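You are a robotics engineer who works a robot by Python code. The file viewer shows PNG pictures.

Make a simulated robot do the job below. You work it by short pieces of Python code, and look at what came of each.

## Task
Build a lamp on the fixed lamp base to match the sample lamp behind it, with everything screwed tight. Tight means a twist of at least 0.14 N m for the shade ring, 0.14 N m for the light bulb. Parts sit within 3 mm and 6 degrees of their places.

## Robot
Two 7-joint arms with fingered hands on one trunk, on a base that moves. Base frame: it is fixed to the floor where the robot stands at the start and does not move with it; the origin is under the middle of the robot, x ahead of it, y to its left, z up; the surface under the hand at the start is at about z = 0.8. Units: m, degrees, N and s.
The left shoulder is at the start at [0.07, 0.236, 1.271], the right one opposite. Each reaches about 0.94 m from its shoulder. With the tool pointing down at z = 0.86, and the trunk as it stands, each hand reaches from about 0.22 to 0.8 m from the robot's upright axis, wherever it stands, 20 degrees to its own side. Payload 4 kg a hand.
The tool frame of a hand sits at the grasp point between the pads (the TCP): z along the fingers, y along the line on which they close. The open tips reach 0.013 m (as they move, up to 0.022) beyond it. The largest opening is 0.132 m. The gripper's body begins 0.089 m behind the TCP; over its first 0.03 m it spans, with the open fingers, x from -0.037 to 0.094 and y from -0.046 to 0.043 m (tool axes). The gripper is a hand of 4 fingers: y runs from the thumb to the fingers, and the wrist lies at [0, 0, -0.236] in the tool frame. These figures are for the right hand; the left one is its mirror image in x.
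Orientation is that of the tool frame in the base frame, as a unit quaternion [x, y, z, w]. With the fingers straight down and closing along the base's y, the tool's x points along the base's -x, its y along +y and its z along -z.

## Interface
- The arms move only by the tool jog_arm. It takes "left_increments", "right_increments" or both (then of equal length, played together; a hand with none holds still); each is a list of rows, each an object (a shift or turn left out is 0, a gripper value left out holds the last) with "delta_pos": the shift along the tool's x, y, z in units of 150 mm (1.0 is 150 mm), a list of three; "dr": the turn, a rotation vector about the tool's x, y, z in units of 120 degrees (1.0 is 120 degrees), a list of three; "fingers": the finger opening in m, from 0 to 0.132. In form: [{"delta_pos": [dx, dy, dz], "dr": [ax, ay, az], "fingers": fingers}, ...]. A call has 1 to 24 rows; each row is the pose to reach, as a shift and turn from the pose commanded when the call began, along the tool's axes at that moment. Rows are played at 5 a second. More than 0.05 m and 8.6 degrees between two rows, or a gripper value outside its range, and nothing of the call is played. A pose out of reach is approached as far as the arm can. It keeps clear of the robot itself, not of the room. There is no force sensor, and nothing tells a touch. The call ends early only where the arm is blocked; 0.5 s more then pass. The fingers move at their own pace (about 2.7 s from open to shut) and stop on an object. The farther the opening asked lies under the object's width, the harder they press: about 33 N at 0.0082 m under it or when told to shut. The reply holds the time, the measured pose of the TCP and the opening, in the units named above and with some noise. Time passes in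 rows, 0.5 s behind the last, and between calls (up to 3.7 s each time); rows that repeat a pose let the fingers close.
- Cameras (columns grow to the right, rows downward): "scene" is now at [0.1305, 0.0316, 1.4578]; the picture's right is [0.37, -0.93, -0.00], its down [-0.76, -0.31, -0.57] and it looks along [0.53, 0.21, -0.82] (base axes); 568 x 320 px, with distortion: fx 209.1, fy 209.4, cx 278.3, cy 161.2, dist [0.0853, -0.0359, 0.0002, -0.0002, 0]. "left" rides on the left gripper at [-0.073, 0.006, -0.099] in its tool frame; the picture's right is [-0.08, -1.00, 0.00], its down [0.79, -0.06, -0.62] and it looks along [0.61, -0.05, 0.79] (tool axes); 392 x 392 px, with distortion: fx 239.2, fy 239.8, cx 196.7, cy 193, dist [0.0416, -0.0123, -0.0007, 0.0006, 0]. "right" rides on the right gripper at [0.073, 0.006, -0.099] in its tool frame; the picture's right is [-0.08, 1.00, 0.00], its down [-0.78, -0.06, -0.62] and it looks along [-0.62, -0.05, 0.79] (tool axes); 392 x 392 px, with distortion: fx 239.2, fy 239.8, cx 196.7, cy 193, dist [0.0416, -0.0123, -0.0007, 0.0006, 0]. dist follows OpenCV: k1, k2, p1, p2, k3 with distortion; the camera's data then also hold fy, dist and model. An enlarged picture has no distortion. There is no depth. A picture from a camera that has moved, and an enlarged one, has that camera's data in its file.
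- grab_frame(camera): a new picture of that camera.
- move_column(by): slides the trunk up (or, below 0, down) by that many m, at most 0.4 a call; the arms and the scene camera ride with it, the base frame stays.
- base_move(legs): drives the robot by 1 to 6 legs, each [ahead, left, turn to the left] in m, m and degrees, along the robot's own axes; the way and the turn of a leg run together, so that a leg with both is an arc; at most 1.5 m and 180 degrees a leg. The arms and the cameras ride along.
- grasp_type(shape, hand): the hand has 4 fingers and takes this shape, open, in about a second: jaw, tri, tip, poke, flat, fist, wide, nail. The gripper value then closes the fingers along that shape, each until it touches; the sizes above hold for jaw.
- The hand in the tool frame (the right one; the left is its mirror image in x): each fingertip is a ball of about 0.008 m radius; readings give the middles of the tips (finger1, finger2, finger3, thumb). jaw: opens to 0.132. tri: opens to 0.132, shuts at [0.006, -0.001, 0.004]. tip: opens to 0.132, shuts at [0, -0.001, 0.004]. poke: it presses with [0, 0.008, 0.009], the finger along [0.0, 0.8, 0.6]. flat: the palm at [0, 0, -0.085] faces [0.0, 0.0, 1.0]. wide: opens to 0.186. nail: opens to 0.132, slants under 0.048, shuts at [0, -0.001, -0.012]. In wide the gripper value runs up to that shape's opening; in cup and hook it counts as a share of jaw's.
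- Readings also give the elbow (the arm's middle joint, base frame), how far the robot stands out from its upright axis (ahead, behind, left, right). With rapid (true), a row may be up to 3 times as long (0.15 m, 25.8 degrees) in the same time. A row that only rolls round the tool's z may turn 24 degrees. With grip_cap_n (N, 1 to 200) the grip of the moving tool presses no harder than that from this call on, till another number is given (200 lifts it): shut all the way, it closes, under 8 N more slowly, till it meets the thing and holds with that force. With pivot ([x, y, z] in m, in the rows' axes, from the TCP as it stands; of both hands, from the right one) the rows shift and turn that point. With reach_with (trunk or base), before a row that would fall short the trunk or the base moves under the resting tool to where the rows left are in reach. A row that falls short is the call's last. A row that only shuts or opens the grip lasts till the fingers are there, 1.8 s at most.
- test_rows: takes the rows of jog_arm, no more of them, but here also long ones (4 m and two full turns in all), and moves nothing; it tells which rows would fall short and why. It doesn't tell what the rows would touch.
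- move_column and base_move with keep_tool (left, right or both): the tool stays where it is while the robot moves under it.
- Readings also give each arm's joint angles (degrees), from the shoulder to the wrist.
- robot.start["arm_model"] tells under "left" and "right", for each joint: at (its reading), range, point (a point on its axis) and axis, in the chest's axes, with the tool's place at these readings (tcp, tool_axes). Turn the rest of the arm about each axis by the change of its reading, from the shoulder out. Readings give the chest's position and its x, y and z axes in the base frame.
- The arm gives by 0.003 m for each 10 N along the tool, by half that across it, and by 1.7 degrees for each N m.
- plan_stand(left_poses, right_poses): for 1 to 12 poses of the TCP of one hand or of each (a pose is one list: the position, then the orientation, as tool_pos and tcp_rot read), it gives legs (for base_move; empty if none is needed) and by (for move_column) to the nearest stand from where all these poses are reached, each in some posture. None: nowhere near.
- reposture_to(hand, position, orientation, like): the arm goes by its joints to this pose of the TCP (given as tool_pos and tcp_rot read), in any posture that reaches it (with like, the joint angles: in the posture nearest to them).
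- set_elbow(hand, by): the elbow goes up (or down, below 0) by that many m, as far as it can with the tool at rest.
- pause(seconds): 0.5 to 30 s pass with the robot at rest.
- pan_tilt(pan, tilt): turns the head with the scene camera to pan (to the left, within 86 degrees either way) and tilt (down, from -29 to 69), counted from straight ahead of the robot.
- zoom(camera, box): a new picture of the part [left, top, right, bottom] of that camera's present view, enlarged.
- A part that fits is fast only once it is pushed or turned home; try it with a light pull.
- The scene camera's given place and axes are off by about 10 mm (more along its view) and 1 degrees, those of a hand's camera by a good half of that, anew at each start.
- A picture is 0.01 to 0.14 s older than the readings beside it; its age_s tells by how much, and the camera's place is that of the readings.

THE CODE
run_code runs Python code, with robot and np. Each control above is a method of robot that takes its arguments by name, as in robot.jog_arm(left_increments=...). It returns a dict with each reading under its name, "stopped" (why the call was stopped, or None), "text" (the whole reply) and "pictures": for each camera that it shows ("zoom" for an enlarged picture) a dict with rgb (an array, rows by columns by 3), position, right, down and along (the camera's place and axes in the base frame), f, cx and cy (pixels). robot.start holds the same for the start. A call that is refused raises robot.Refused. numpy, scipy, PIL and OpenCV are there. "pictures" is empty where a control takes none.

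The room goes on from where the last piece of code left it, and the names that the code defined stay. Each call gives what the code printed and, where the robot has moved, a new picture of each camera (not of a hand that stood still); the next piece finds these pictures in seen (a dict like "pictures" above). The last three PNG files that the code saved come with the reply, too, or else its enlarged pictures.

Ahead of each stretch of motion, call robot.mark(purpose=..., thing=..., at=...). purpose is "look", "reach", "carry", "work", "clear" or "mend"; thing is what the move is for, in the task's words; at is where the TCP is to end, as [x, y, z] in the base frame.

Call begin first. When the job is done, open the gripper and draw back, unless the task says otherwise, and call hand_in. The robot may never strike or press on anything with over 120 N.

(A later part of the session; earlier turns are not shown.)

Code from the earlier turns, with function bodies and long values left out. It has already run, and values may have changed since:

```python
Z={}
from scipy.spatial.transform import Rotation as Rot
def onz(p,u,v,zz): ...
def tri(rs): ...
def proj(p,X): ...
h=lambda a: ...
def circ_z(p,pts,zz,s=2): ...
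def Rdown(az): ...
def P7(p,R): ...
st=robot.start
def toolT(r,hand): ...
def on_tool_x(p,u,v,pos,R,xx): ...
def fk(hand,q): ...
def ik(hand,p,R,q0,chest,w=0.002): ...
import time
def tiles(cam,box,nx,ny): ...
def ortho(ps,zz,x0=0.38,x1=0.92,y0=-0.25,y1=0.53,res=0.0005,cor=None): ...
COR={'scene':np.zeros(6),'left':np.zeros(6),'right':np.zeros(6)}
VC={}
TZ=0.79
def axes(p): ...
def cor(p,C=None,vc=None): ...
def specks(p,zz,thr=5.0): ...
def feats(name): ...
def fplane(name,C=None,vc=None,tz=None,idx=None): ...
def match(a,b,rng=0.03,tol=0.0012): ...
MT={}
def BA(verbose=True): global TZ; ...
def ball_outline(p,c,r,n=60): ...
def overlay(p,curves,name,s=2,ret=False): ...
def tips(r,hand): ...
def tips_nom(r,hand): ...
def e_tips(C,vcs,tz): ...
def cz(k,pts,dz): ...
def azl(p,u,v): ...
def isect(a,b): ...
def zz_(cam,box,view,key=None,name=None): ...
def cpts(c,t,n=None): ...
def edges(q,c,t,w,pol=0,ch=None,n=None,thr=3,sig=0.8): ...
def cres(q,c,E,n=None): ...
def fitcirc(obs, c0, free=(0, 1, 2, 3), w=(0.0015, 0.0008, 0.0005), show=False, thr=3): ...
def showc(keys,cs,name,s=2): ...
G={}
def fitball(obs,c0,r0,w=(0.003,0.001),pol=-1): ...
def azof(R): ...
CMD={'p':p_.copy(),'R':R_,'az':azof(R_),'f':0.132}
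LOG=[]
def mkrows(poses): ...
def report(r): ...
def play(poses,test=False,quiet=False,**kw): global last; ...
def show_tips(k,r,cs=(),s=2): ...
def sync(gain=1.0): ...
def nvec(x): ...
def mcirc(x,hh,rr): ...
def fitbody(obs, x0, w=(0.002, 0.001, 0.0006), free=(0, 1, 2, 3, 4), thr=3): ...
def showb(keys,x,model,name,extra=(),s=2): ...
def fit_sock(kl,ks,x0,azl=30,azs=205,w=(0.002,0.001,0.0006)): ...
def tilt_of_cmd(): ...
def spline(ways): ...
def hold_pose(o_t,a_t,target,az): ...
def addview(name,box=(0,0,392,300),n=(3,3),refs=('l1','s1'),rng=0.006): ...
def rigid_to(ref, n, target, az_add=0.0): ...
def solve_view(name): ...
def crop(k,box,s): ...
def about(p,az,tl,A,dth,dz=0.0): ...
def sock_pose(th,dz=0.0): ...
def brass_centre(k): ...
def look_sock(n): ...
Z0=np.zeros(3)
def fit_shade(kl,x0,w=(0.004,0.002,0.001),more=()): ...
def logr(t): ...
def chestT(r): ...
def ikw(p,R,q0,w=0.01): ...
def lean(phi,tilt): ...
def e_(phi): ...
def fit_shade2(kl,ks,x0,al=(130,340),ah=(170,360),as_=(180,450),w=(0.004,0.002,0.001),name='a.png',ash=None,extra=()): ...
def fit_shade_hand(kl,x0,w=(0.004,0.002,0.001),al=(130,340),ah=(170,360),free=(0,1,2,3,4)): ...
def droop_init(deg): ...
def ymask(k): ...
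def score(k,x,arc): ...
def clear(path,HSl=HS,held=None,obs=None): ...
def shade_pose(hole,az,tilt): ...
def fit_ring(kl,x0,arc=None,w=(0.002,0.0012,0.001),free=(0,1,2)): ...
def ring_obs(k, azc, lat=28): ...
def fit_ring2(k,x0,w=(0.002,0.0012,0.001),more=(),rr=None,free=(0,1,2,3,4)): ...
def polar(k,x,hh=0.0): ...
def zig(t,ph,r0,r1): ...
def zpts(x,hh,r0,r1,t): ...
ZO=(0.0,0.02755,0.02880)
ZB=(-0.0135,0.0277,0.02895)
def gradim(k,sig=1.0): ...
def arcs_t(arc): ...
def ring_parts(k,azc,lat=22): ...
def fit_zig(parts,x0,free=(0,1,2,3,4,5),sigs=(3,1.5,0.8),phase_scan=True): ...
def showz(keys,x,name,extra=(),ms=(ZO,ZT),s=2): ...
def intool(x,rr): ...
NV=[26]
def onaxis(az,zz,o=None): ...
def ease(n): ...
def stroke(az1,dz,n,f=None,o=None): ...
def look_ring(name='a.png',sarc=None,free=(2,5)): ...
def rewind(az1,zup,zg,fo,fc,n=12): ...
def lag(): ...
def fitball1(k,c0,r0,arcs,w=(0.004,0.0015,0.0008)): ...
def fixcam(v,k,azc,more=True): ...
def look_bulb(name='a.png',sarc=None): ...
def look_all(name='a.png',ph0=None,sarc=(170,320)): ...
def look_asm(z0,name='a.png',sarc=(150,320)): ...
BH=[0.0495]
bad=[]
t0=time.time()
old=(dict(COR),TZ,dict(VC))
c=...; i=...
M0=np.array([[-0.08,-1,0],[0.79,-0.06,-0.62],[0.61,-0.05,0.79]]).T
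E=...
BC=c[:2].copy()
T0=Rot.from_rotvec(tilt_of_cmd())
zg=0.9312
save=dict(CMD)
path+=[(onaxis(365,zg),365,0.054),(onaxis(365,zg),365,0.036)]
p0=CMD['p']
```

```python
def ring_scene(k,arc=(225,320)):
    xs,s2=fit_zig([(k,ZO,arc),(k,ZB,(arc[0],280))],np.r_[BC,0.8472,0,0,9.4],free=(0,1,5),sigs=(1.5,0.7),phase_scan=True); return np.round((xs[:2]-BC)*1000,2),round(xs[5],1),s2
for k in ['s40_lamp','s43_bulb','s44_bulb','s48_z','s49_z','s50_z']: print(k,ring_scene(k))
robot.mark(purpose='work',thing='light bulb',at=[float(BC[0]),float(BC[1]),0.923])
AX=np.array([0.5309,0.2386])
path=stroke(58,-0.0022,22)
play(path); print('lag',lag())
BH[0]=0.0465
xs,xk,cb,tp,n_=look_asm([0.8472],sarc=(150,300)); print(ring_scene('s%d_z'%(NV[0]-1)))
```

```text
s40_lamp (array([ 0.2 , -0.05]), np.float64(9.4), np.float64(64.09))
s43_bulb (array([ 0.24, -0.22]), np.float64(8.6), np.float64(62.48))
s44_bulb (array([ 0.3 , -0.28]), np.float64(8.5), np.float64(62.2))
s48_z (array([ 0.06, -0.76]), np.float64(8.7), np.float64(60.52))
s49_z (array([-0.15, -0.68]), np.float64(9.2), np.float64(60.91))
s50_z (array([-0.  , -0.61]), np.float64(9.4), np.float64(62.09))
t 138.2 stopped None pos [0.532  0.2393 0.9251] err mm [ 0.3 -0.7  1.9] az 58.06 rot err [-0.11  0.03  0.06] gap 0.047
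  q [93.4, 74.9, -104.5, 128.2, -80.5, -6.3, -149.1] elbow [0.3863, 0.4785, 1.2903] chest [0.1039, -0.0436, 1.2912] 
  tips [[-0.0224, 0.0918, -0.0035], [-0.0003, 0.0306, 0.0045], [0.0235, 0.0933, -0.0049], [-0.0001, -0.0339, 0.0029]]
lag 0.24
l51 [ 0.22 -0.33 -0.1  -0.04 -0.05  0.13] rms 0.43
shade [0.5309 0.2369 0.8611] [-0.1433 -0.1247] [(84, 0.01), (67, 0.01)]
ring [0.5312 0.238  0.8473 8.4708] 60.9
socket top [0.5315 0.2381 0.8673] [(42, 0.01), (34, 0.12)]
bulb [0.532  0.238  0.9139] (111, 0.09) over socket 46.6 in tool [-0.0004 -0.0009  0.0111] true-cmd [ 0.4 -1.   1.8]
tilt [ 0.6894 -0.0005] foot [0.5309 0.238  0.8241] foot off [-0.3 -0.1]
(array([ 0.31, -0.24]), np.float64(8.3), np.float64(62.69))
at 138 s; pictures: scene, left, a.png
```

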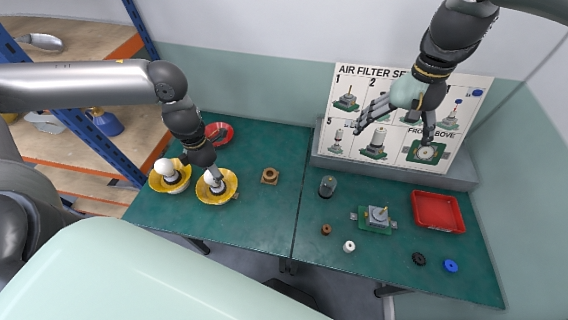

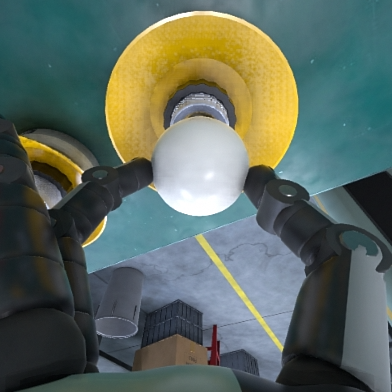

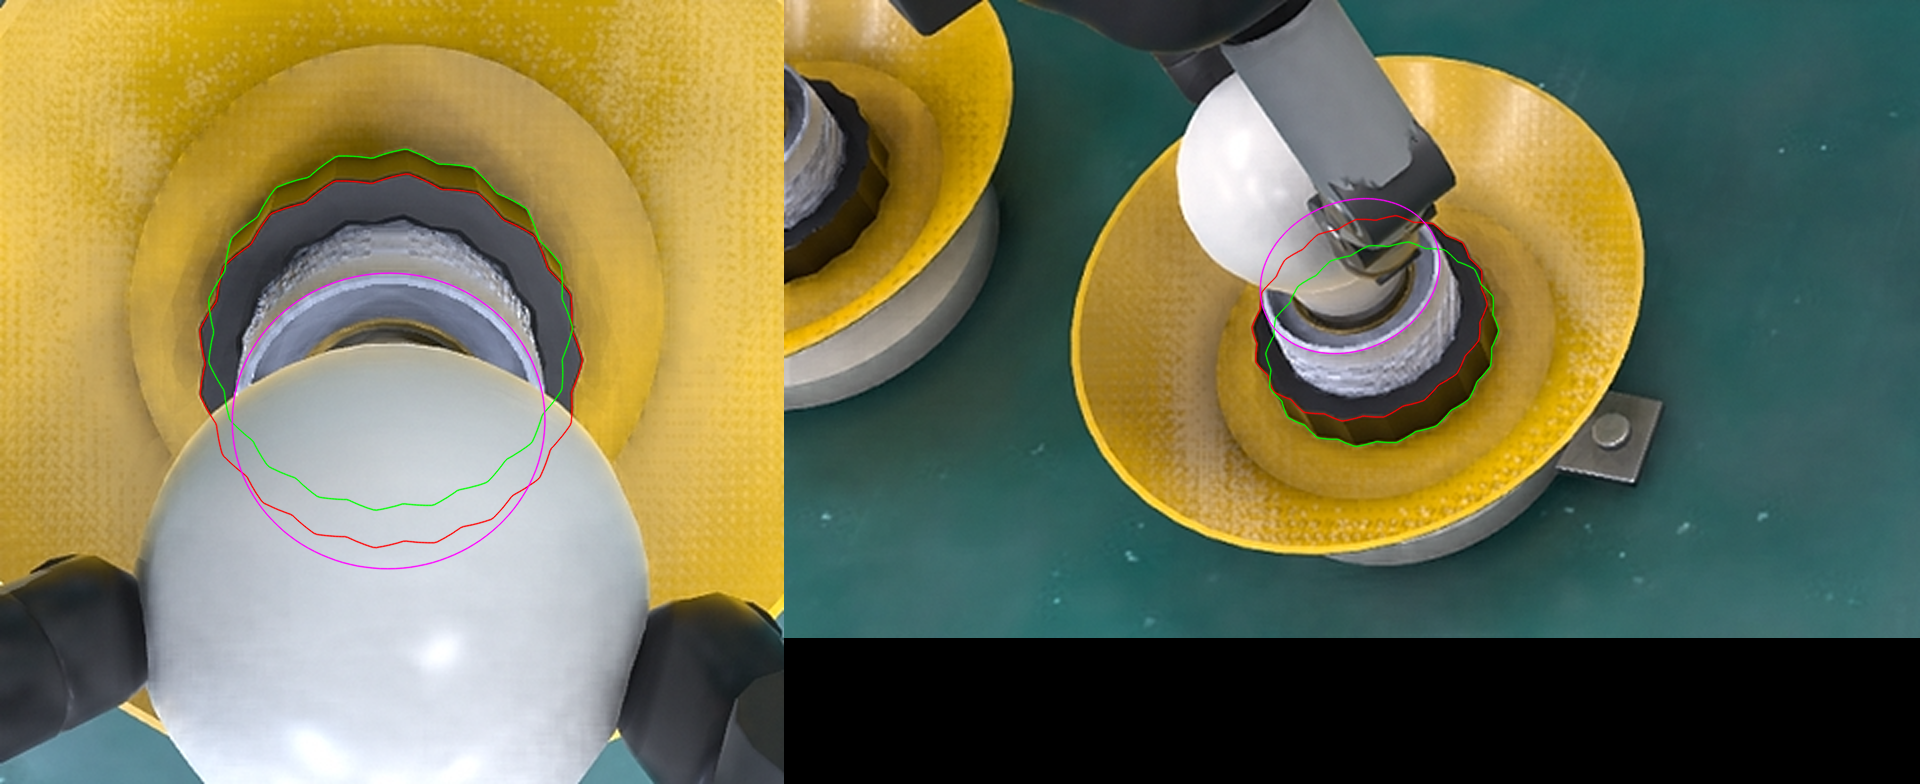

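```python
import inspect
for c,r in LOG[-10:]:
    print(r['time'],np.round(c['p'],4),round(float(c['az']),1),c['f'],'|',r['left_tool_pos'],r['left_finger_gap'],r['left_fingertips'][1],r['left_fingertips'][3])
p=zz_('scene',[182,152,242,212],'s1',None,'a.png')
p=zz_('left',[60,0,340,280],'l1',None,'b.png')
```

```text
110.1 [0.6308 0.0773 0.89  ] 300.0 0.045 | [0.632, 0.0775, 0.8891] 0.0507 [0.0004, 0.0315, 0.0046] [-0.0007, -0.0357, 0.0032]
113.9 [0.5314 0.238  0.9471] 365.0 0.045 | [0.5324, 0.2381, 0.9466] 0.0509 [0.0004, 0.0315, 0.0046] [-0.0007, -0.0357, 0.0032]
115.9 [0.5322 0.2383 0.9176] 365.0 0.045 | [0.5323, 0.2384, 0.92] 0.0509 [-0.0002, 0.0301, 0.0034] [-0.0007, -0.0357, 0.0032]
120.3 [0.5311 0.239  0.9164] 55.0 0.045 | [0.5315, 0.2394, 0.9149] 0.0498 [-0.0003, 0.0301, 0.0042] [0.0, -0.0351, 0.0031]
122.2 [0.5313 0.2397 0.9074] 61.0 0.045 | [0.5318, 0.2408, 0.907] 0.0419 [0.0001, 0.0244, 0.0039] [0.0003, -0.0319, 0.0028]
123.5 [0.531  0.2396 0.9084] 58.0 0.045 | [0.5317, 0.2409, 0.9075] 0.0418 [-0.0002, 0.0273, 0.005] [0.0003, -0.0319, 0.0028]
125.2 [0.5306 0.2391 0.9009] 58.0 0.045 | [0.532, 0.2384, 0.9009] 0.0413 [-0.0002, 0.0273, 0.005] [0.0003, -0.0319, 0.0028]
132.3 [0.5321 0.2379 0.9312] 365.0 0.036 | [0.5308, 0.2374, 0.9302] 0.0468 [-0.0003, 0.0291, 0.0056] [-0.0001, -0.0339, 0.0029]
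133.3 [0.5328 0.2394 0.9254] 365.0 0.036 | [0.5337, 0.2382, 0.9288] 0.0465 [0.001, 0.0285, 0.0049] [-0.0001, -0.0339, 0.0029]
138.2 [0.5317 0.24   0.9232] 58.0 0.036 | [0.532, 0.2393, 0.9251] 0.047 [-0.0003, 0.0306, 0.0045] [-0.0001, -0.0339, 0.0029]
at 138 s; pictures: a.png, b.png
```

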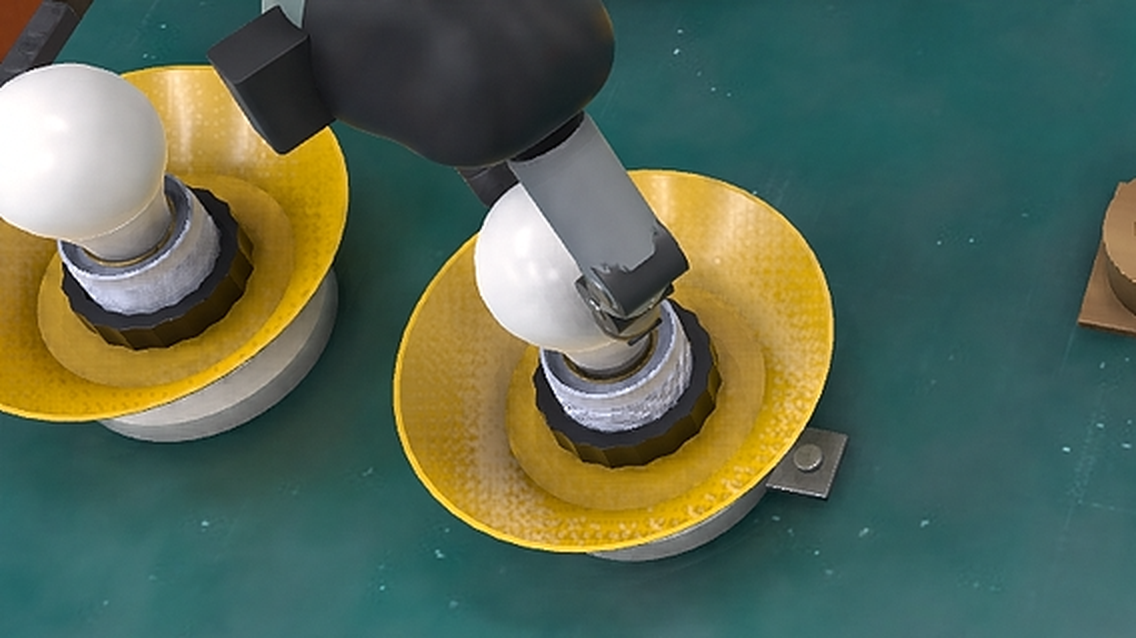

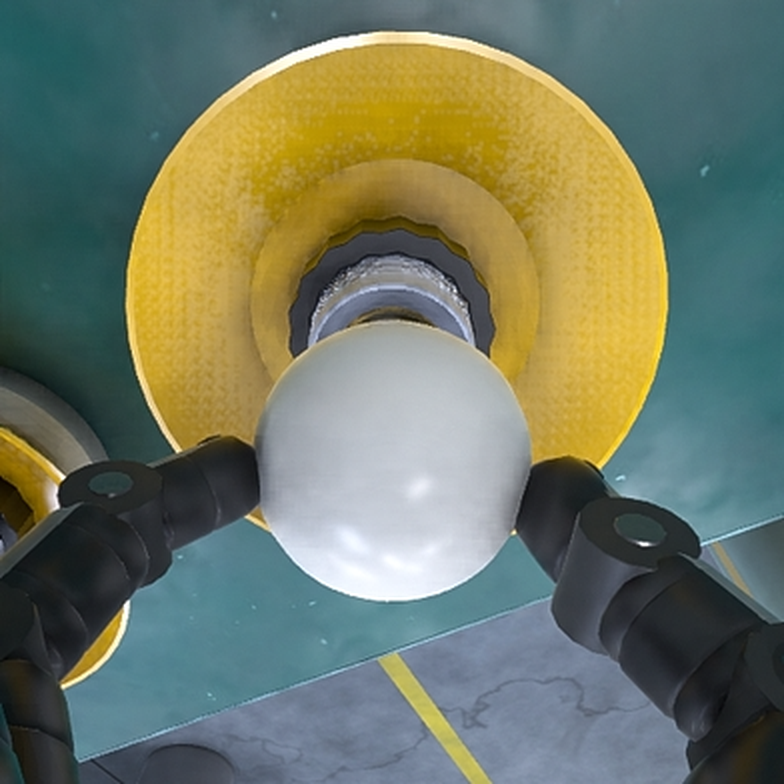

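```python
robot.mark(purpose='work',thing='light bulb',at=[0.5317,0.2400,0.9205])
AX=np.array([0.5305,0.2378])
ps=rewind(365,0.9278,0.9276,0.07,0.036,n=15)
r=play(ps,grip_cap_n=14)
print(lag())
AX=np.array([0.5309,0.2386])
ps=[(onaxis(365,0.9250),365,0.036),(onaxis(365,0.9232),365,0.036)]
z0=0.9232
ps+=[(onaxis(365+(58-365)*s,z0-0.003*s),365+(58-365)*s,0.036) for s in ease(16)]
if not r['stopped'] and r['left_finger_gap']>0.044:
    r=play(ps,grip_cap_n=14)
    print('lag',lag())
    BH[0]=0.0436
    out=look_asm([0.8472],sarc=(150,300))
    print(ring_scene('s%d_z'%(NV[0]-1)))
```

```text
t 143.7 stopped None pos [0.5336 0.2378 0.9268] err mm [ 1.5 -0.1 -0.8] az 4.87 rot err [ 0.08 -0.08 -0.13] gap 0.0465
  q [81.1, 74.9, -89.8, 128.3, -84.8, -7.3, 158.0] elbow [0.3833, 0.4767, 1.2738] chest [0.1067, -0.0432, 1.2905] 
  tips [[-0.0235, 0.0977, -0.0078], [-0.0003, 0.0306, 0.0045], [0.023, 0.0971, -0.0079], [0.0007, -0.0341, 0.0037]]
-0.18
t 147.8 stopped None pos [0.5325 0.239  0.9228] err mm [ 0.8 -1.   2.6] az 57.95 rot err [ 0.14  0.08 -0.05] gap 0.0479
  q [77.5, 75.0, -86.7, 127.7, -85.0, -8.0, -149.6] elbow [0.3847, 0.4793, 1.2678] chest [0.1055, -0.0429, 1.2907] 
  tips [[-0.0235, 0.0977, -0.0078], [-0.0001, 0.0299, 0.0053], [0.0223, 0.094, -0.0061], [0.0004, -0.0335, 0.0037]]
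lag 0.08
l52 [-0.06 -0.39  0.56  0.05  0.08  0.07] rms 0.46
shade [0.5309 0.2369 0.8611] [-0.1546 -0.1756] [(84, 0.02), (67, 0.07)]
ring [0.5311 0.2377 0.8471 9.4426] 60.89
socket top [0.5312 0.2379 0.8672] [(42, 0.12), (31, 0.04)]
bulb [0.5314 0.2378 0.9108] (111, 0.09) over socket 43.6 in tool [ 0.0003 -0.0017  0.0113] true-cmd [ 0.7 -0.9  1.9]
tilt [0.2072 0.0636] foot [0.531  0.2377 0.8239] foot off [-0.2 -0.4]
(array([ 0.11, -0.53]), np.float64(9.2), np.float64(62.4))
at 148 s; pictures: scene, left, a.png
```

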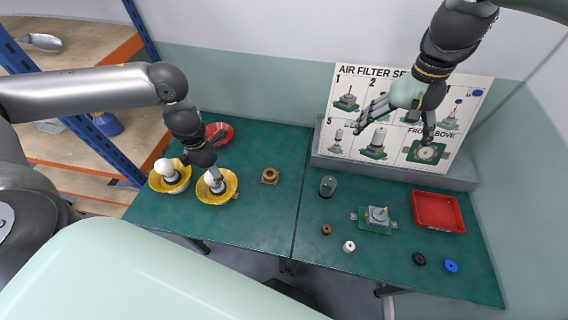

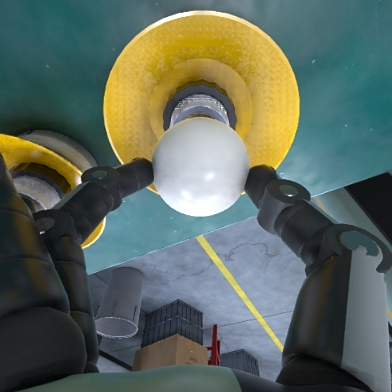

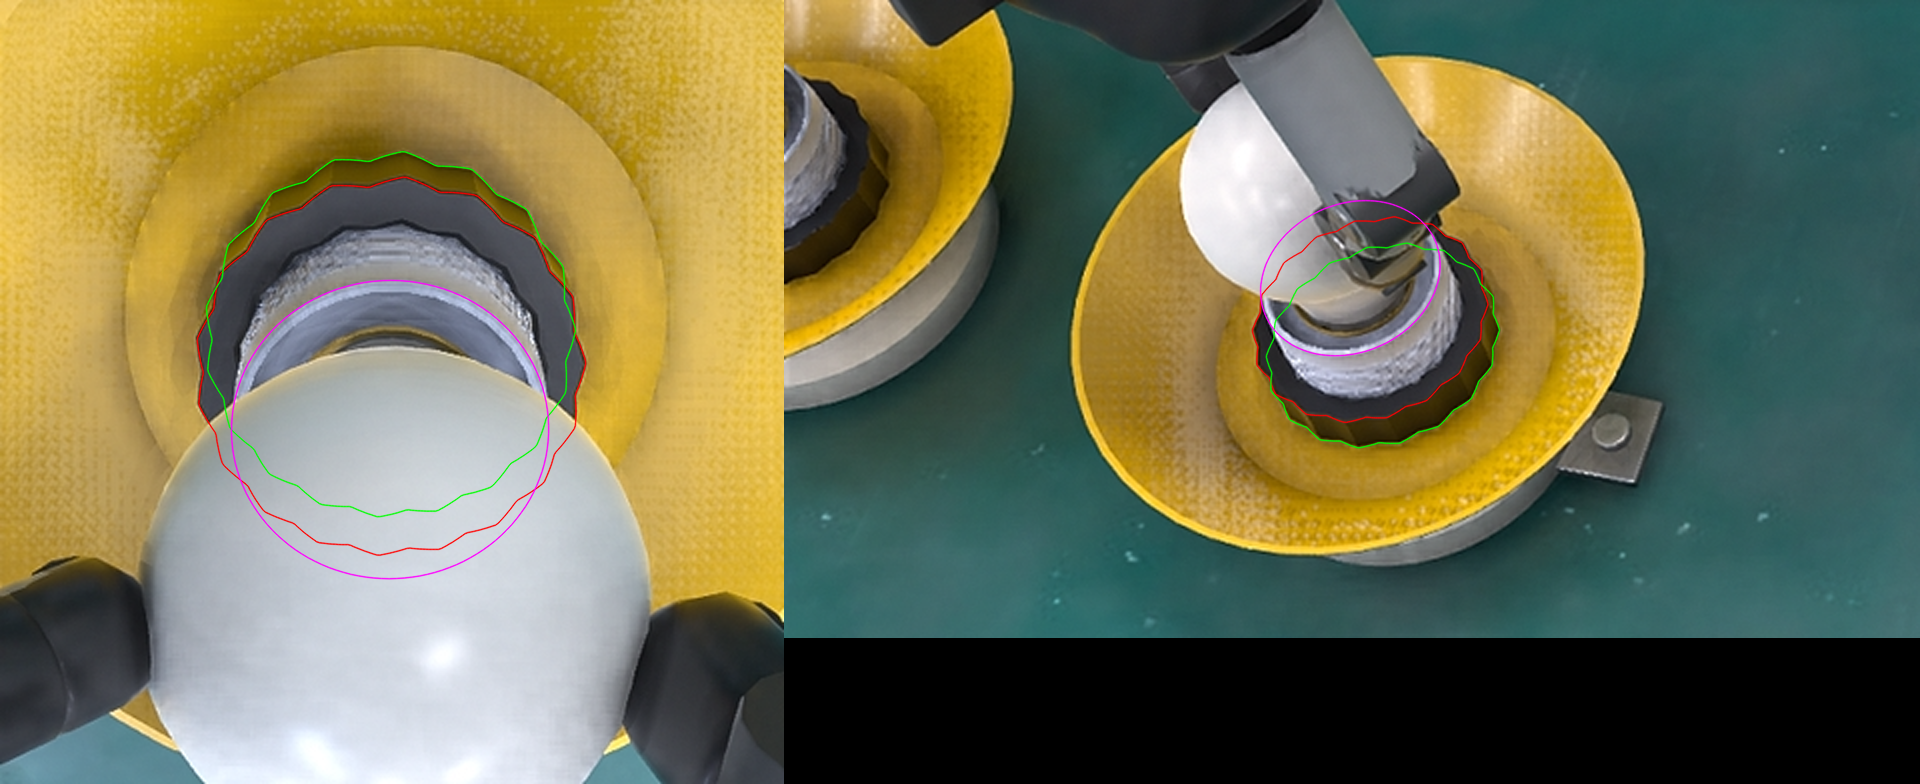

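```python
robot.mark(purpose='work',thing='light bulb',at=[0.5300,0.2380,0.9190])
AX=np.array([0.5305,0.2378])
ps=rewind(365,0.9247,0.9245,0.07,0.036,n=15)
r=play(ps,grip_cap_n=14)
print(lag())
AX=np.array([0.5309,0.2386])
ps=[(onaxis(365,0.9222),365,0.036),(onaxis(365,0.9206),365,0.036)]
z0=0.9206
ps+=[(onaxis(365+(250-365)*s,z0-0.00115*s),365+(250-365)*s,0.036) for s in ease(8)]
if not r['stopped'] and r['left_finger_gap']>0.044:
    r=play(ps,grip_cap_n=14)
    print('lag',lag())
    BH[0]=0.0425
    try:
        out=look_asm([0.8472],sarc=(200,320))
        print(ring_scene('s%d_z'%(NV[0]-1)))
    except Exception as e:
        print('ERR',e)
```

```text
t 153.2 stopped None pos [0.533  0.2387 0.9238] err mm [ 0.9  0.8 -0.7] az 4.94 rot err [ 0.01 -0.16 -0.06] gap 0.047
  q [79.0, 75.0, -88.0, 128.1, -84.8, -7.9, 157.8] elbow [0.3852, 0.4805, 1.2682] chest [0.1049, -0.0432, 1.292] 
  tips [[-0.0235, 0.0977, -0.0078], [0.0004, 0.0295, 0.0047], [0.0228, 0.0982, -0.0085], [-0.0005, -0.0339, 0.0047]]
0.1
t 155.5 stopped None pos [0.5319 0.2366 0.9228] err mm [ 1.5 -0.5  3.3] az 250.44 rot err [-0.04 -0.23  0.44] gap 0.047
  q [77.1, 74.9, -86.4, 128.2, -84.8, -8.5, 43.4] elbow [0.3825, 0.4753, 1.2673] chest [0.1057, -0.0429, 1.2921] 
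  tips [[-0.0225, 0.0923, -0.0057], [0.0004, 0.0295, 0.0047], [0.0234, 0.0942, -0.006], [-0.0005, -0.0339, 0.0047]]
lag 0.48
l53 [-1.44  0.22  0.78  0.02  0.02 -0.08] rms 0.35
shade [0.5307 0.2369 0.8612] [ 0.0096 -0.1897] [(54, 0.02), (67, 0.06)]
ring [0.5313 0.238  0.8471 8.8619] 49.67
socket top [0.5313 0.238  0.8673] [(17, 0.12), (43, 0.04)]
bulb [0.5313 0.238  0.9096] (113, 0.09) over socket 42.3 in tool [-0.0018 -0.0025  0.0128] true-cmd [ 1.8 -2.1  2.9]
tilt [ 0.023  -0.0682] foot [0.5313 0.2381 0.8239] foot off [ 0.1 -0. ]
(array([-0.37,  0.11]), np.float64(9.8), np.float64(39.36))
at 156 s; pictures: scene, left, a.png
```

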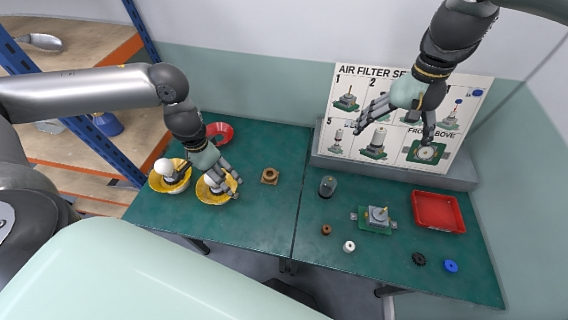

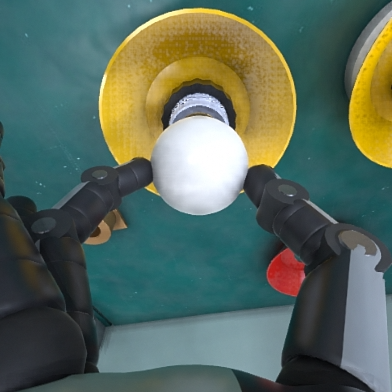

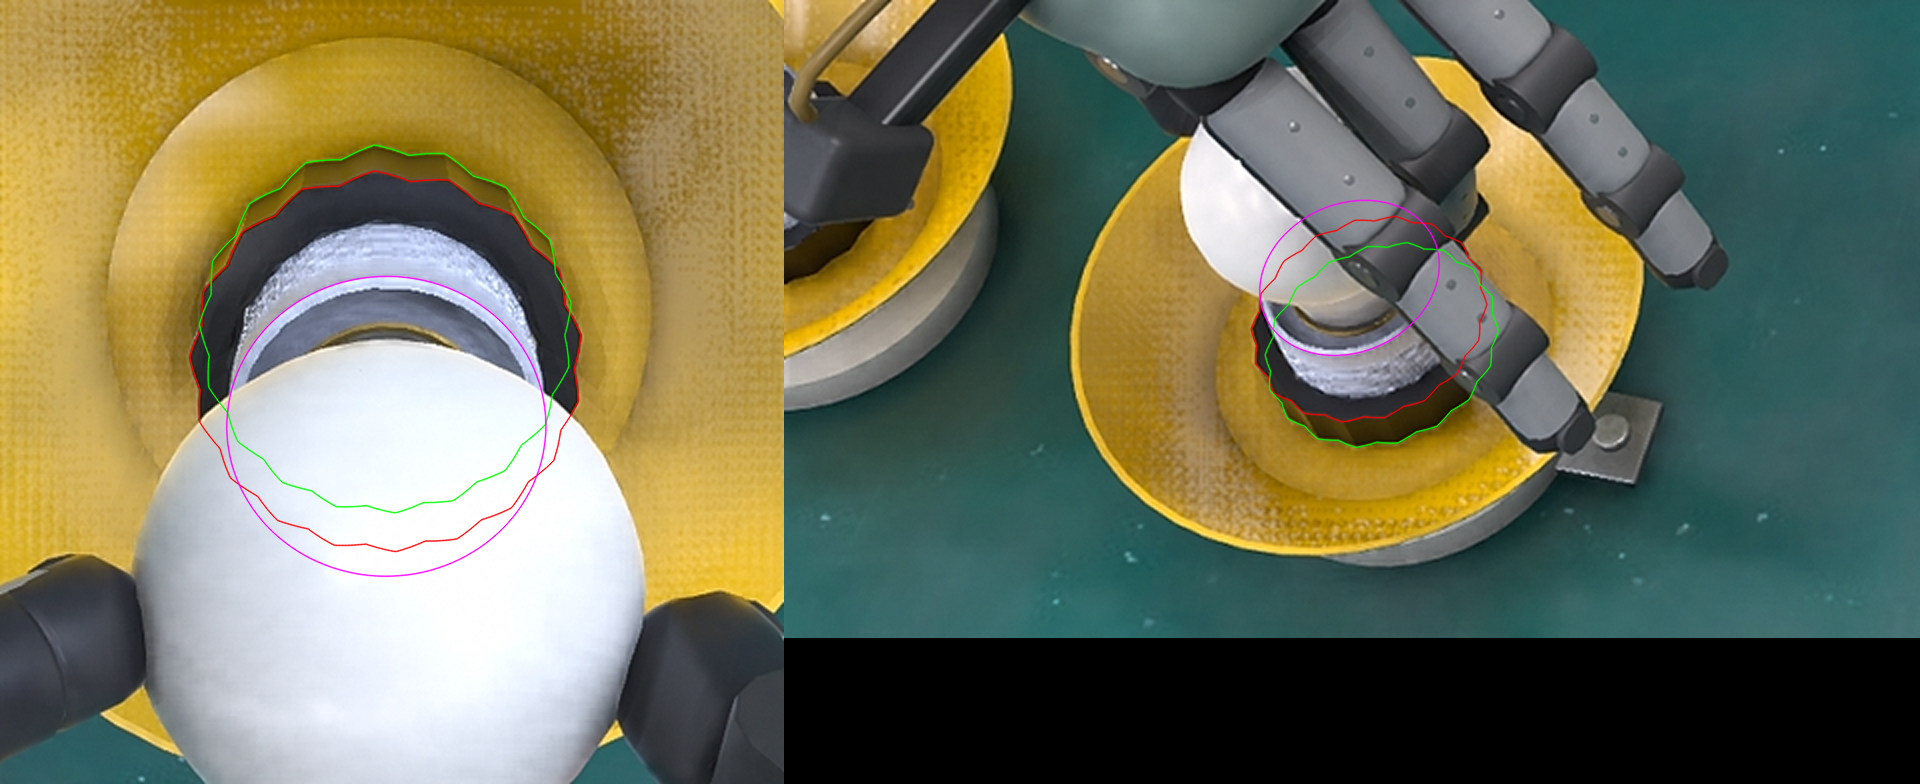

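```python
def lagm(n=4):
    out=[]
    for i in range(n):
        p=robot.grab_frame(camera='left')['pictures']['left']
        M=np.c_[p['right'],p['down'],p['along']]; M0=np.c_[st['pictures']['left']['right'],st['pictures']['left']['down'],st['pictures']['left']['along']]
        Rr=Rot.from_matrix(M)*Rot.from_matrix(M0).inv()*Rot.from_quat(st['left_tcp_rot'])
        out.append(round(float((azof(Rr)-CMD['az']+180)%360-180),2))
    return out
print(lagm())
r=play(stroke(230,-0.0002,3,0.036),grip_cap_n=14)
print('lag',lag(),lagm())
BH[0]=0.0422
out=look_asm([0.8472],sarc=(200,290))
```

```text
[0.48, 0.48, 0.48, 0.48]
t 156.5 stopped None pos [0.5318 0.237  0.9225] err mm [ 1.9 -0.4  3.2] az 230.12 rot err [-0.25 -0.03  0.12] gap 0.0468
  q [76.8, 75.0, -86.1, 128.1, -84.8, -8.4, 22.7] elbow [0.3824, 0.4777, 1.2646] chest [0.1054, -0.0429, 1.2921] 
  tips [[-0.0225, 0.0923, -0.0057], [0.0004, 0.0295, 0.0047], [0.0234, 0.0942, -0.006], [-0.0005, -0.0339, 0.0047]]
lag 0.05 [0.05, 0.05, 0.05, 0.05]
l54 [-0.64  1.11  0.61 -0.06 -0.02 -0.07] rms 0.26
shade [0.5307 0.2368 0.8612] [-0.1097 -0.0494] [(71, 0.01), (67, 0.08)]
ring [0.5313 0.238  0.8471 8.7675] 53.6
socket top [0.5313 0.238  0.8675] [(29, 0.01), (47, 0.03)]
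bulb [0.5314 0.238  0.9093] (111, 0.09) over socket 41.9 in tool [-0.0022 -0.0011  0.0134] true-cmd [ 2.6 -1.6  3.5]
tilt [ 0.1393 -0.0256] foot [0.5312 0.238  0.8239] foot off [-0.  -0.1]
at 156 s; pictures: scene, left, a.png
```

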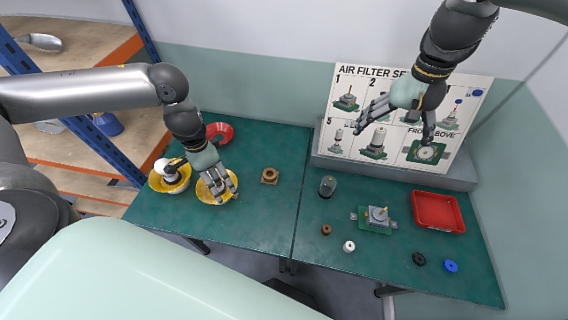

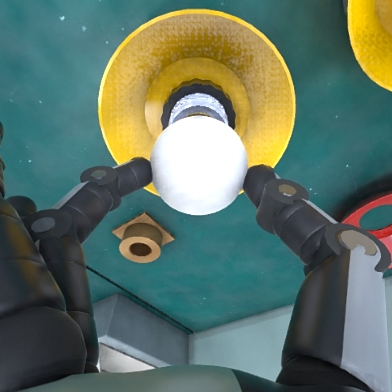

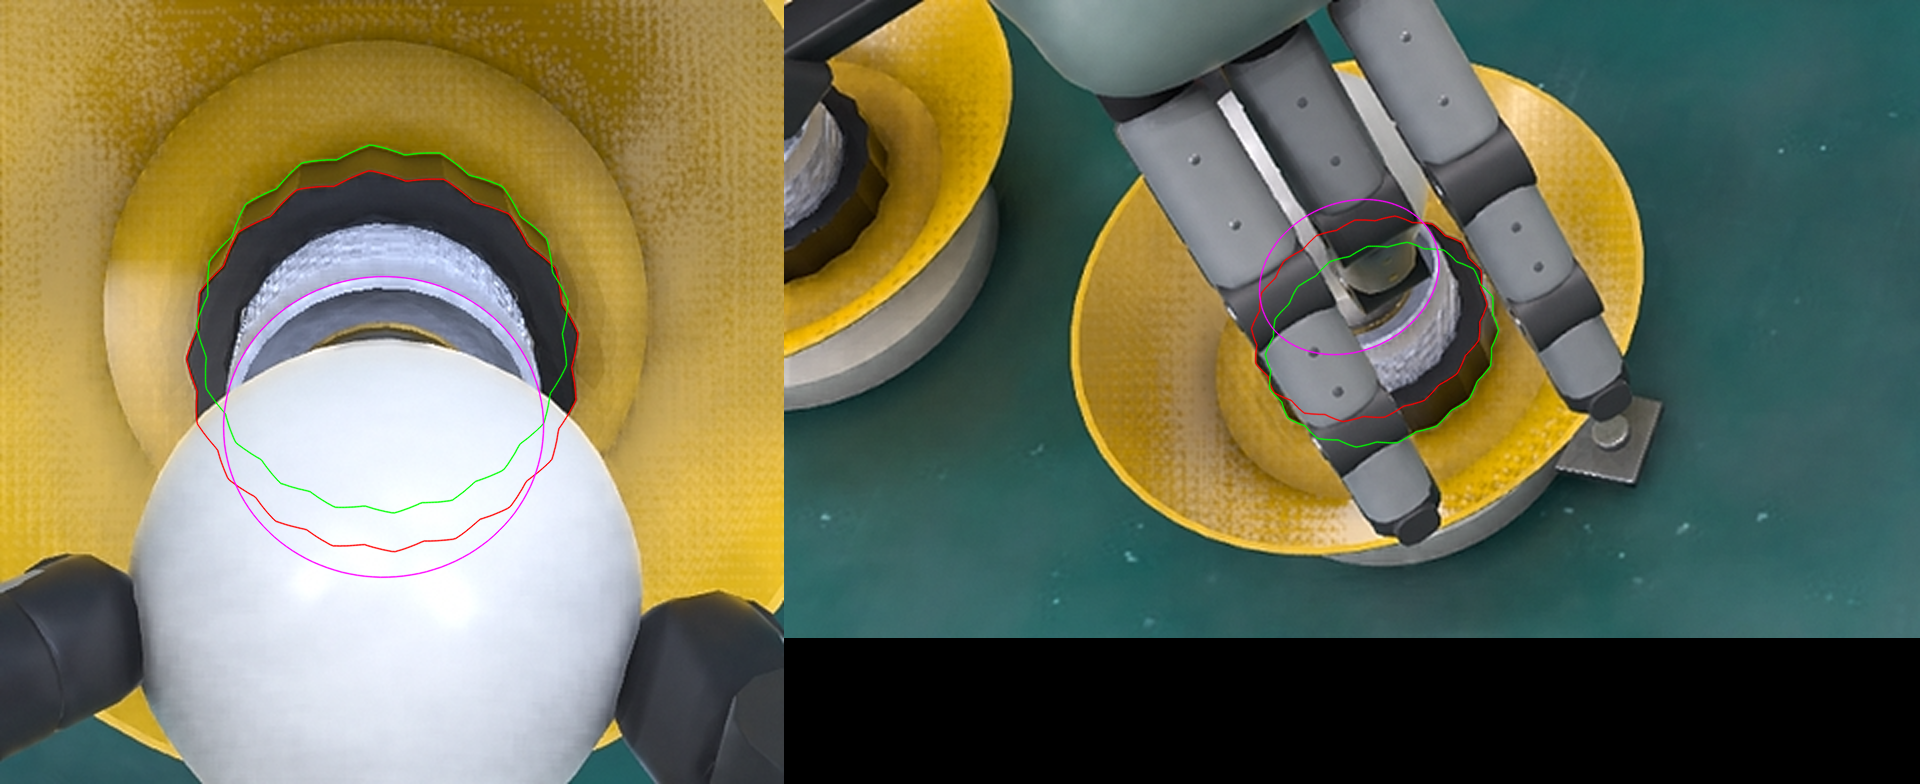

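```python
r=play(stroke(205,-0.0002,3,0.036),grip_cap_n=14)
print('lag',lag())
BH[0]=0.042
out=look_asm([0.8472],sarc=(170,280))
```

```text
t 157.4 stopped None pos [0.5284 0.2385 0.9213] err mm [-1.   0.6  2.2] az 205.07 rot err [0.22 0.13 0.07] gap 0.0468
  q [77.0, 75.0, -86.4, 128.1, -85.0, -8.3, -2.2] elbow [0.385, 0.4797, 1.2673] chest [0.1054, -0.043, 1.2921] 
  tips [[-0.0225, 0.0923, -0.0057], [0.0004, 0.0295, 0.0047], [0.0234, 0.0942, -0.006], [-0.0005, -0.0339, 0.0047]]
lag 0.11
l55 [ 0.2   0.16  0.89 -0.13  0.12  0.04] rms 0.42
shade [0.5308 0.2371 0.8611] [-0.1413 -0.1348] [(71, 0.02), (67, 0.07)]
ring [0.5308 0.2386 0.8469 5.3806] 51.83
socket top [0.5308 0.2387 0.8673] [(22, 0.01), (41, 0.04)]
bulb [0.5309 0.2388 0.9091] (111, 0.09) over socket 41.8 in tool [ 0.0002 -0.0021  0.0116] true-cmd [-0.5  0.1  1.6]
tilt [0.0445 0.1548] foot [0.5308 0.2386 0.8237] foot off [-0.4  0.5]
at 157 s; pictures: scene, left, a.png
```

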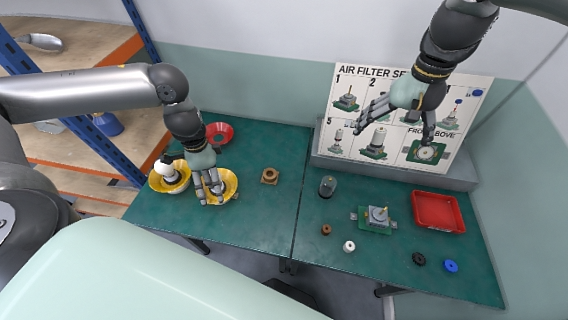

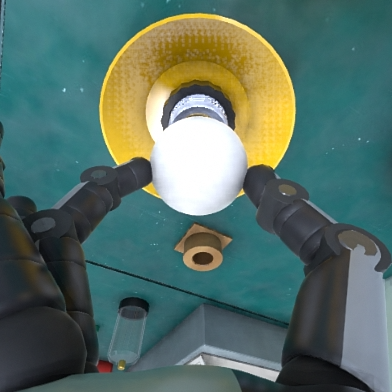

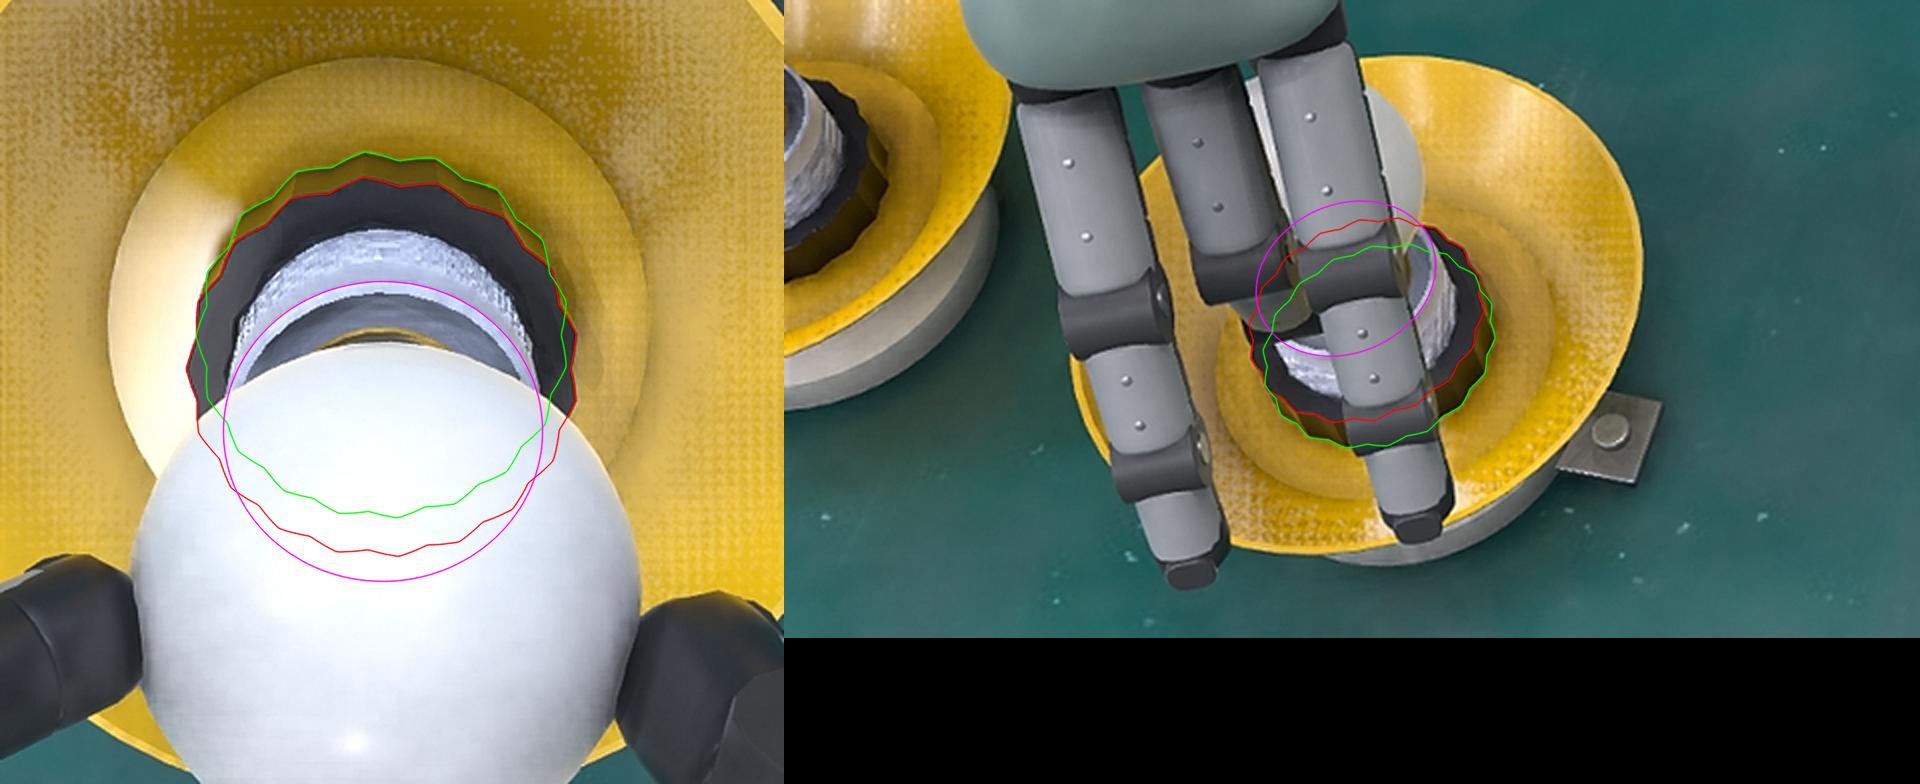

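```python
print([k for k in Z.keys()][-70:])
for c,r in LOG:
    print(r['time'],np.round(c['p'],4),round(float(c['az']),1),c['f'],'|',np.round((np.array(r['left_tool_pos'])-c['p'])*1000,1),r['left_finger_gap'],r.get('left_shape'))
```

```text
['l24_ring', 'l25_ring', 's25_ring', 'l25_sh', 'l26_ring', 's26_ring', 'l27_ring', 's27_ring', 'l28_ring', 's28_ring', 'l29_ring', 's29_ring', 'l30_ring', 's30_ring', 'l31_ring', 's31_ring', 'l32_ring', 's32_ring', 'l33_ring', 's33_ring', 'l34_ring', 's34_ring', 'l35_ring', 's35_ring', 'l40_bulb', 's40_lamp', 'l41_bulb', 'l42_bulb', 's42_bulb', 'l43_bulb', 's43_bulb', 'l43_all', 'l43_cap', 's43_cap', 'l44_bulb', 's44_bulb', 'l45_bulb', 's45_bulb', 's45_z', 'l45_z', 'l46_bulb', 'l46_z', 's46_z', 'l47_bulb', 'l47_z', 's47_z', 'l48_bulb', 'l48_z', 's48_z', 'l49_bulb', 'l49_z', 's49_z', 'l50_bulb', 'l50_z', 's50_z', 'l51_bulb', 'l51_z', 's51_z', 'l52_bulb', 'l52_z', 's52_z', 'l53_bulb', 'l53_z', 's53_z', 'l54_bulb', 'l54_z', 's54_z', 'l55_bulb', 'l55_z', 's55_z']
6.1 [0.6739 0.1848 0.836 ] 120.0 0.066 | [-1.8 -0.3  0.7] 0.0655 jaw
7.5 [0.674  0.1851 0.836 ] 120.0 0.02 | [-0.1  0.4  0.6] 0.0346 jaw
10.7 [0.5357 0.2354 0.8728] 130.0 0.02 | [ 1.   0.2 -1. ] 0.0319 jaw
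11.7 [0.5364 0.2395 0.8743] 130.0 0.02 | [ 1.   0.8 -0. ] 0.0317 jaw
13.7 [0.5357 0.2391 0.8588] 130.0 0.02 | [-0.3 -1.7  8.3] 0.0344 jaw
15.6 [0.5349 0.2416 0.8661] 160.0 0.02 | [-0.6  0.4  0.9] 0.033 jaw
17.2 [0.5387 0.2422 0.8556] 155.0 0.02 | [-0.2 -1.7  5.5] 0.0331 jaw
18.4 [0.5379 0.2406 0.8675] 155.0 0.02 | [-0.2  0.6 -3.9] 0.0321 jaw
24.8 [0.8147 0.0994 0.826 ] 240.0 0.165 | [-0.2  1.3 -0.5] 0.1658 wide
27.0 [0.8155 0.0967 0.822 ] 240.0 0.12 | [ 0.2  0.1 -1.7] 0.1306 wide
28.2 [0.8115 0.0987 0.85  ] 240.0 0.12 | [1.  0.  0.6] 0.1222 wide
32.7 [0.7621 0.1603 0.8463] 315.0 0.018 | [ 0.6  0.6 -1.5] 0.0194 wide
35.0 [0.7732 0.1477 0.826 ] 315.0 0.0 | [-0.1  0.1 -0.6] 0.0035 wide
36.3 [0.7682 0.1517 0.856 ] 315.0 0.0 | [ 0.4  0.2 -0.5] 0.003 wide
40.2 [0.4851 0.2769 0.9039] 320.0 0.0 | [-0.3  1.3 -0.4] 0.0033 wide
41.8 [0.4829 0.2759 0.8857] 320.0 0.0 | [ 1.4  0.7 -0.9] 0.0037 wide
43.5 [0.4824 0.2764 0.8562] 320.0 0.0 | [ 0.7 -0.4 -1.2] 0.0037 wide
49.5 [0.5406 0.1006 0.926 ] 220.0 0.1 | [ 1.6 -0.2 -0.9] 0.0984 wide
53.1 [0.5395 0.0993 0.8178] 220.0 0.068 | [ 1.3  0.1 -1. ] 0.0681 tip
54.8 [0.5392 0.101  0.8165] 220.0 0.048 | [ 0.6  0.7 -0.5] 0.0515 tip
56.1 [0.5392 0.101  0.8385] 220.0 0.048 | [-0.5 -0.5 -0.8] 0.0512 tip
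62.7 [0.5331 0.2378 0.8877] 365.0 0.048 | [ 0.9  0.2 -0.5] 0.0512 tip
64.2 [0.533  0.2365 0.8752] 365.0 0.048 | [-0.4 -0.4 -0.9] 0.0512 tip
65.2 [0.5328 0.2372 0.8672] 365.0 0.048 | [ 0.3 -0.  -0.2] 0.0512 tip
66.7 [0.5325 0.237  0.8537] 365.0 0.048 | [1.8 0.8 1.4] 0.0512 tip
70.4 [0.5284 0.2403 0.8522] 125.0 0.048 | [ 1.1  0.9 -0.9] 0.0517 tip
75.4 [0.5318 0.2383 0.8515] 368.0 0.048 | [-0.1  1.3 -0.2] 0.0514 tip
78.8 [0.5289 0.2393 0.8499] 124.0 0.048 | [ 0.2 -1.5  0.2] 0.051 tip
84.0 [0.532  0.2375 0.8502] 368.0 0.048 | [ 1.5 -0.1 -0.2] 0.0512 tip
87.5 [0.5289 0.2389 0.8488] 124.0 0.048 | [ 1.7  0.2 -1.4] 0.0511 tip
91.9 [0.532  0.2375 0.8497] 368.0 0.048 | [ 0.1 -0.3 -0.5] 0.0519 tip
95.3 [0.5289 0.2389 0.8488] 124.0 0.048 | [ 1.5  0.9 -0.2] 0.0513 tip
99.1 [0.532  0.2375 0.8485] 368.0 0.048 | [-1.1  1.3 -0.1] 0.0523 tip
101.3 [0.5293 0.2353 0.8481] 248.0 0.048 | [0.8 1.  0.9] 0.0513 tip
102.3 [0.5288 0.2356 0.8481] 233.0 0.048 | [1.4 0.7 0.6] 0.0518 tip
103.1 [0.5288 0.2356 0.8541] 233.5 0.065 | [ 0.6 -0.1 -0. ] 0.056 tip
107.1 [0.6308 0.0773 0.8785] 300.0 0.07 | [ 1.1 -0.1 -0.4] 0.0706 tip
109.0 [0.6308 0.0773 0.877 ] 300.0 0.045 | [1.3 0.4 0.8] 0.0507 tip
110.1 [0.6308 0.0773 0.89  ] 300.0 0.045 | [ 1.2  0.2 -0.9] 0.0507 tip
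113.9 [0.5314 0.238  0.9471] 365.0 0.045 | [ 1.   0.1 -0.5] 0.0509 tip
115.9 [0.5322 0.2383 0.9176] 365.0 0.045 | [0.1 0.1 2.4] 0.0509 tip
120.3 [0.5311 0.239  0.9164] 55.0 0.045 | [ 0.4  0.4 -1.5] 0.0498 tip
122.2 [0.5313 0.2397 0.9074] 61.0 0.045 | [ 0.5  1.1 -0.4] 0.0419 tip
123.5 [0.531  0.2396 0.9084] 58.0 0.045 | [ 0.7  1.3 -0.9] 0.0418 tip
125.2 [0.5306 0.2391 0.9009] 58.0 0.045 | [ 1.4 -0.7 -0. ] 0.0413 tip
132.3 [0.5321 0.2379 0.9312] 365.0 0.036 | [-1.3 -0.5 -1. ] 0.0468 tip
133.3 [0.5328 0.2394 0.9254] 365.0 0.036 | [ 0.9 -1.2  3.4] 0.0465 tip
138.2 [0.5317 0.24   0.9232] 58.0 0.036 | [ 0.3 -0.7  1.9] 0.047 tip
143.7 [0.5321 0.2379 0.9276] 365.0 0.036 | [ 1.5 -0.1 -0.8] 0.0465 tip
147.8 [0.5317 0.24   0.9202] 58.0 0.036 | [ 0.8 -1.   2.6] 0.0479 tip
153.2 [0.5321 0.2379 0.9245] 365.0 0.036 | [ 0.9  0.8 -0.7] 0.047 tip
155.5 [0.5304 0.2371 0.9194] 250.0 0.036 | [ 1.5 -0.5  3.3] 0.047 tip
156.5 [0.5299 0.2374 0.9192] 230.0 0.036 | [ 1.9 -0.4  3.2] 0.0468 tip
157.4 [0.5294 0.2379 0.919 ] 205.0 0.036 | [-1.   0.6  2.2] 0.0468 tip
at 157 s; pictures: none, as the robot has not moved
```

```python
from PIL import Image, ImageDraw
keys=['s35_ring','s43_bulb','s45_z','s46_z','s47_z','s48_z','s49_z','s50_z','s51_z','s52_z','s54_z','s55_z']
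W=480;H=420
im=Image.new('RGB',(W*4,H*3))
for i,k in enumerate(keys):
    a=Image.fromarray(Z[k]['rgb']); print(k,a.size)
    a=a.resize((W,int(W*a.size[1]/a.size[0])))
    im.paste(a,((i%4)*W,(i//4)*H)); ImageDraw.Draw(im).text(((i%4)*W+5,(i//4)*H+5),k,fill=(255,0,0))
im.save('a.png')
for n,az in [(52,58),(53,250),(54,230),(55,205)]:
    kz='l%d_z'%n; azc=az-90
    parts=[(kz,ZO,(azc-80,azc+80)),(kz,ZB,(azc-45,azc+45))]
    xs,s2=fit_zig(parts,np.r_[BC,0.8471,0,0,7],free=(0,1,5),sigs=(2.5,1.2,0.7))
    print(n,np.round((xs[:2]-BC)*1000,2),xs[5],s2)
```

```text
s35_ring (568, 319)
s43_bulb (568, 319)
s45_z (568, 319)
s46_z (568, 319)
s47_z (568, 319)
s48_z (568, 319)
s49_z (568, 319)
s50_z (568, 319)
s51_z (568, 319)
s52_z (568, 319)
s54_z (568, 319)
s55_z (568, 319)
52 [-0.1  -0.29] 9.161840209701944 60.02
53 [ 0.07 -0.05] 8.821699066548812 53.39
54 [ 0.03 -0.1 ] 8.768882096671284 53.45
55 [-0.44  0.57] 5.309752904595473 54.48
at 157 s; pictures: a.png
```

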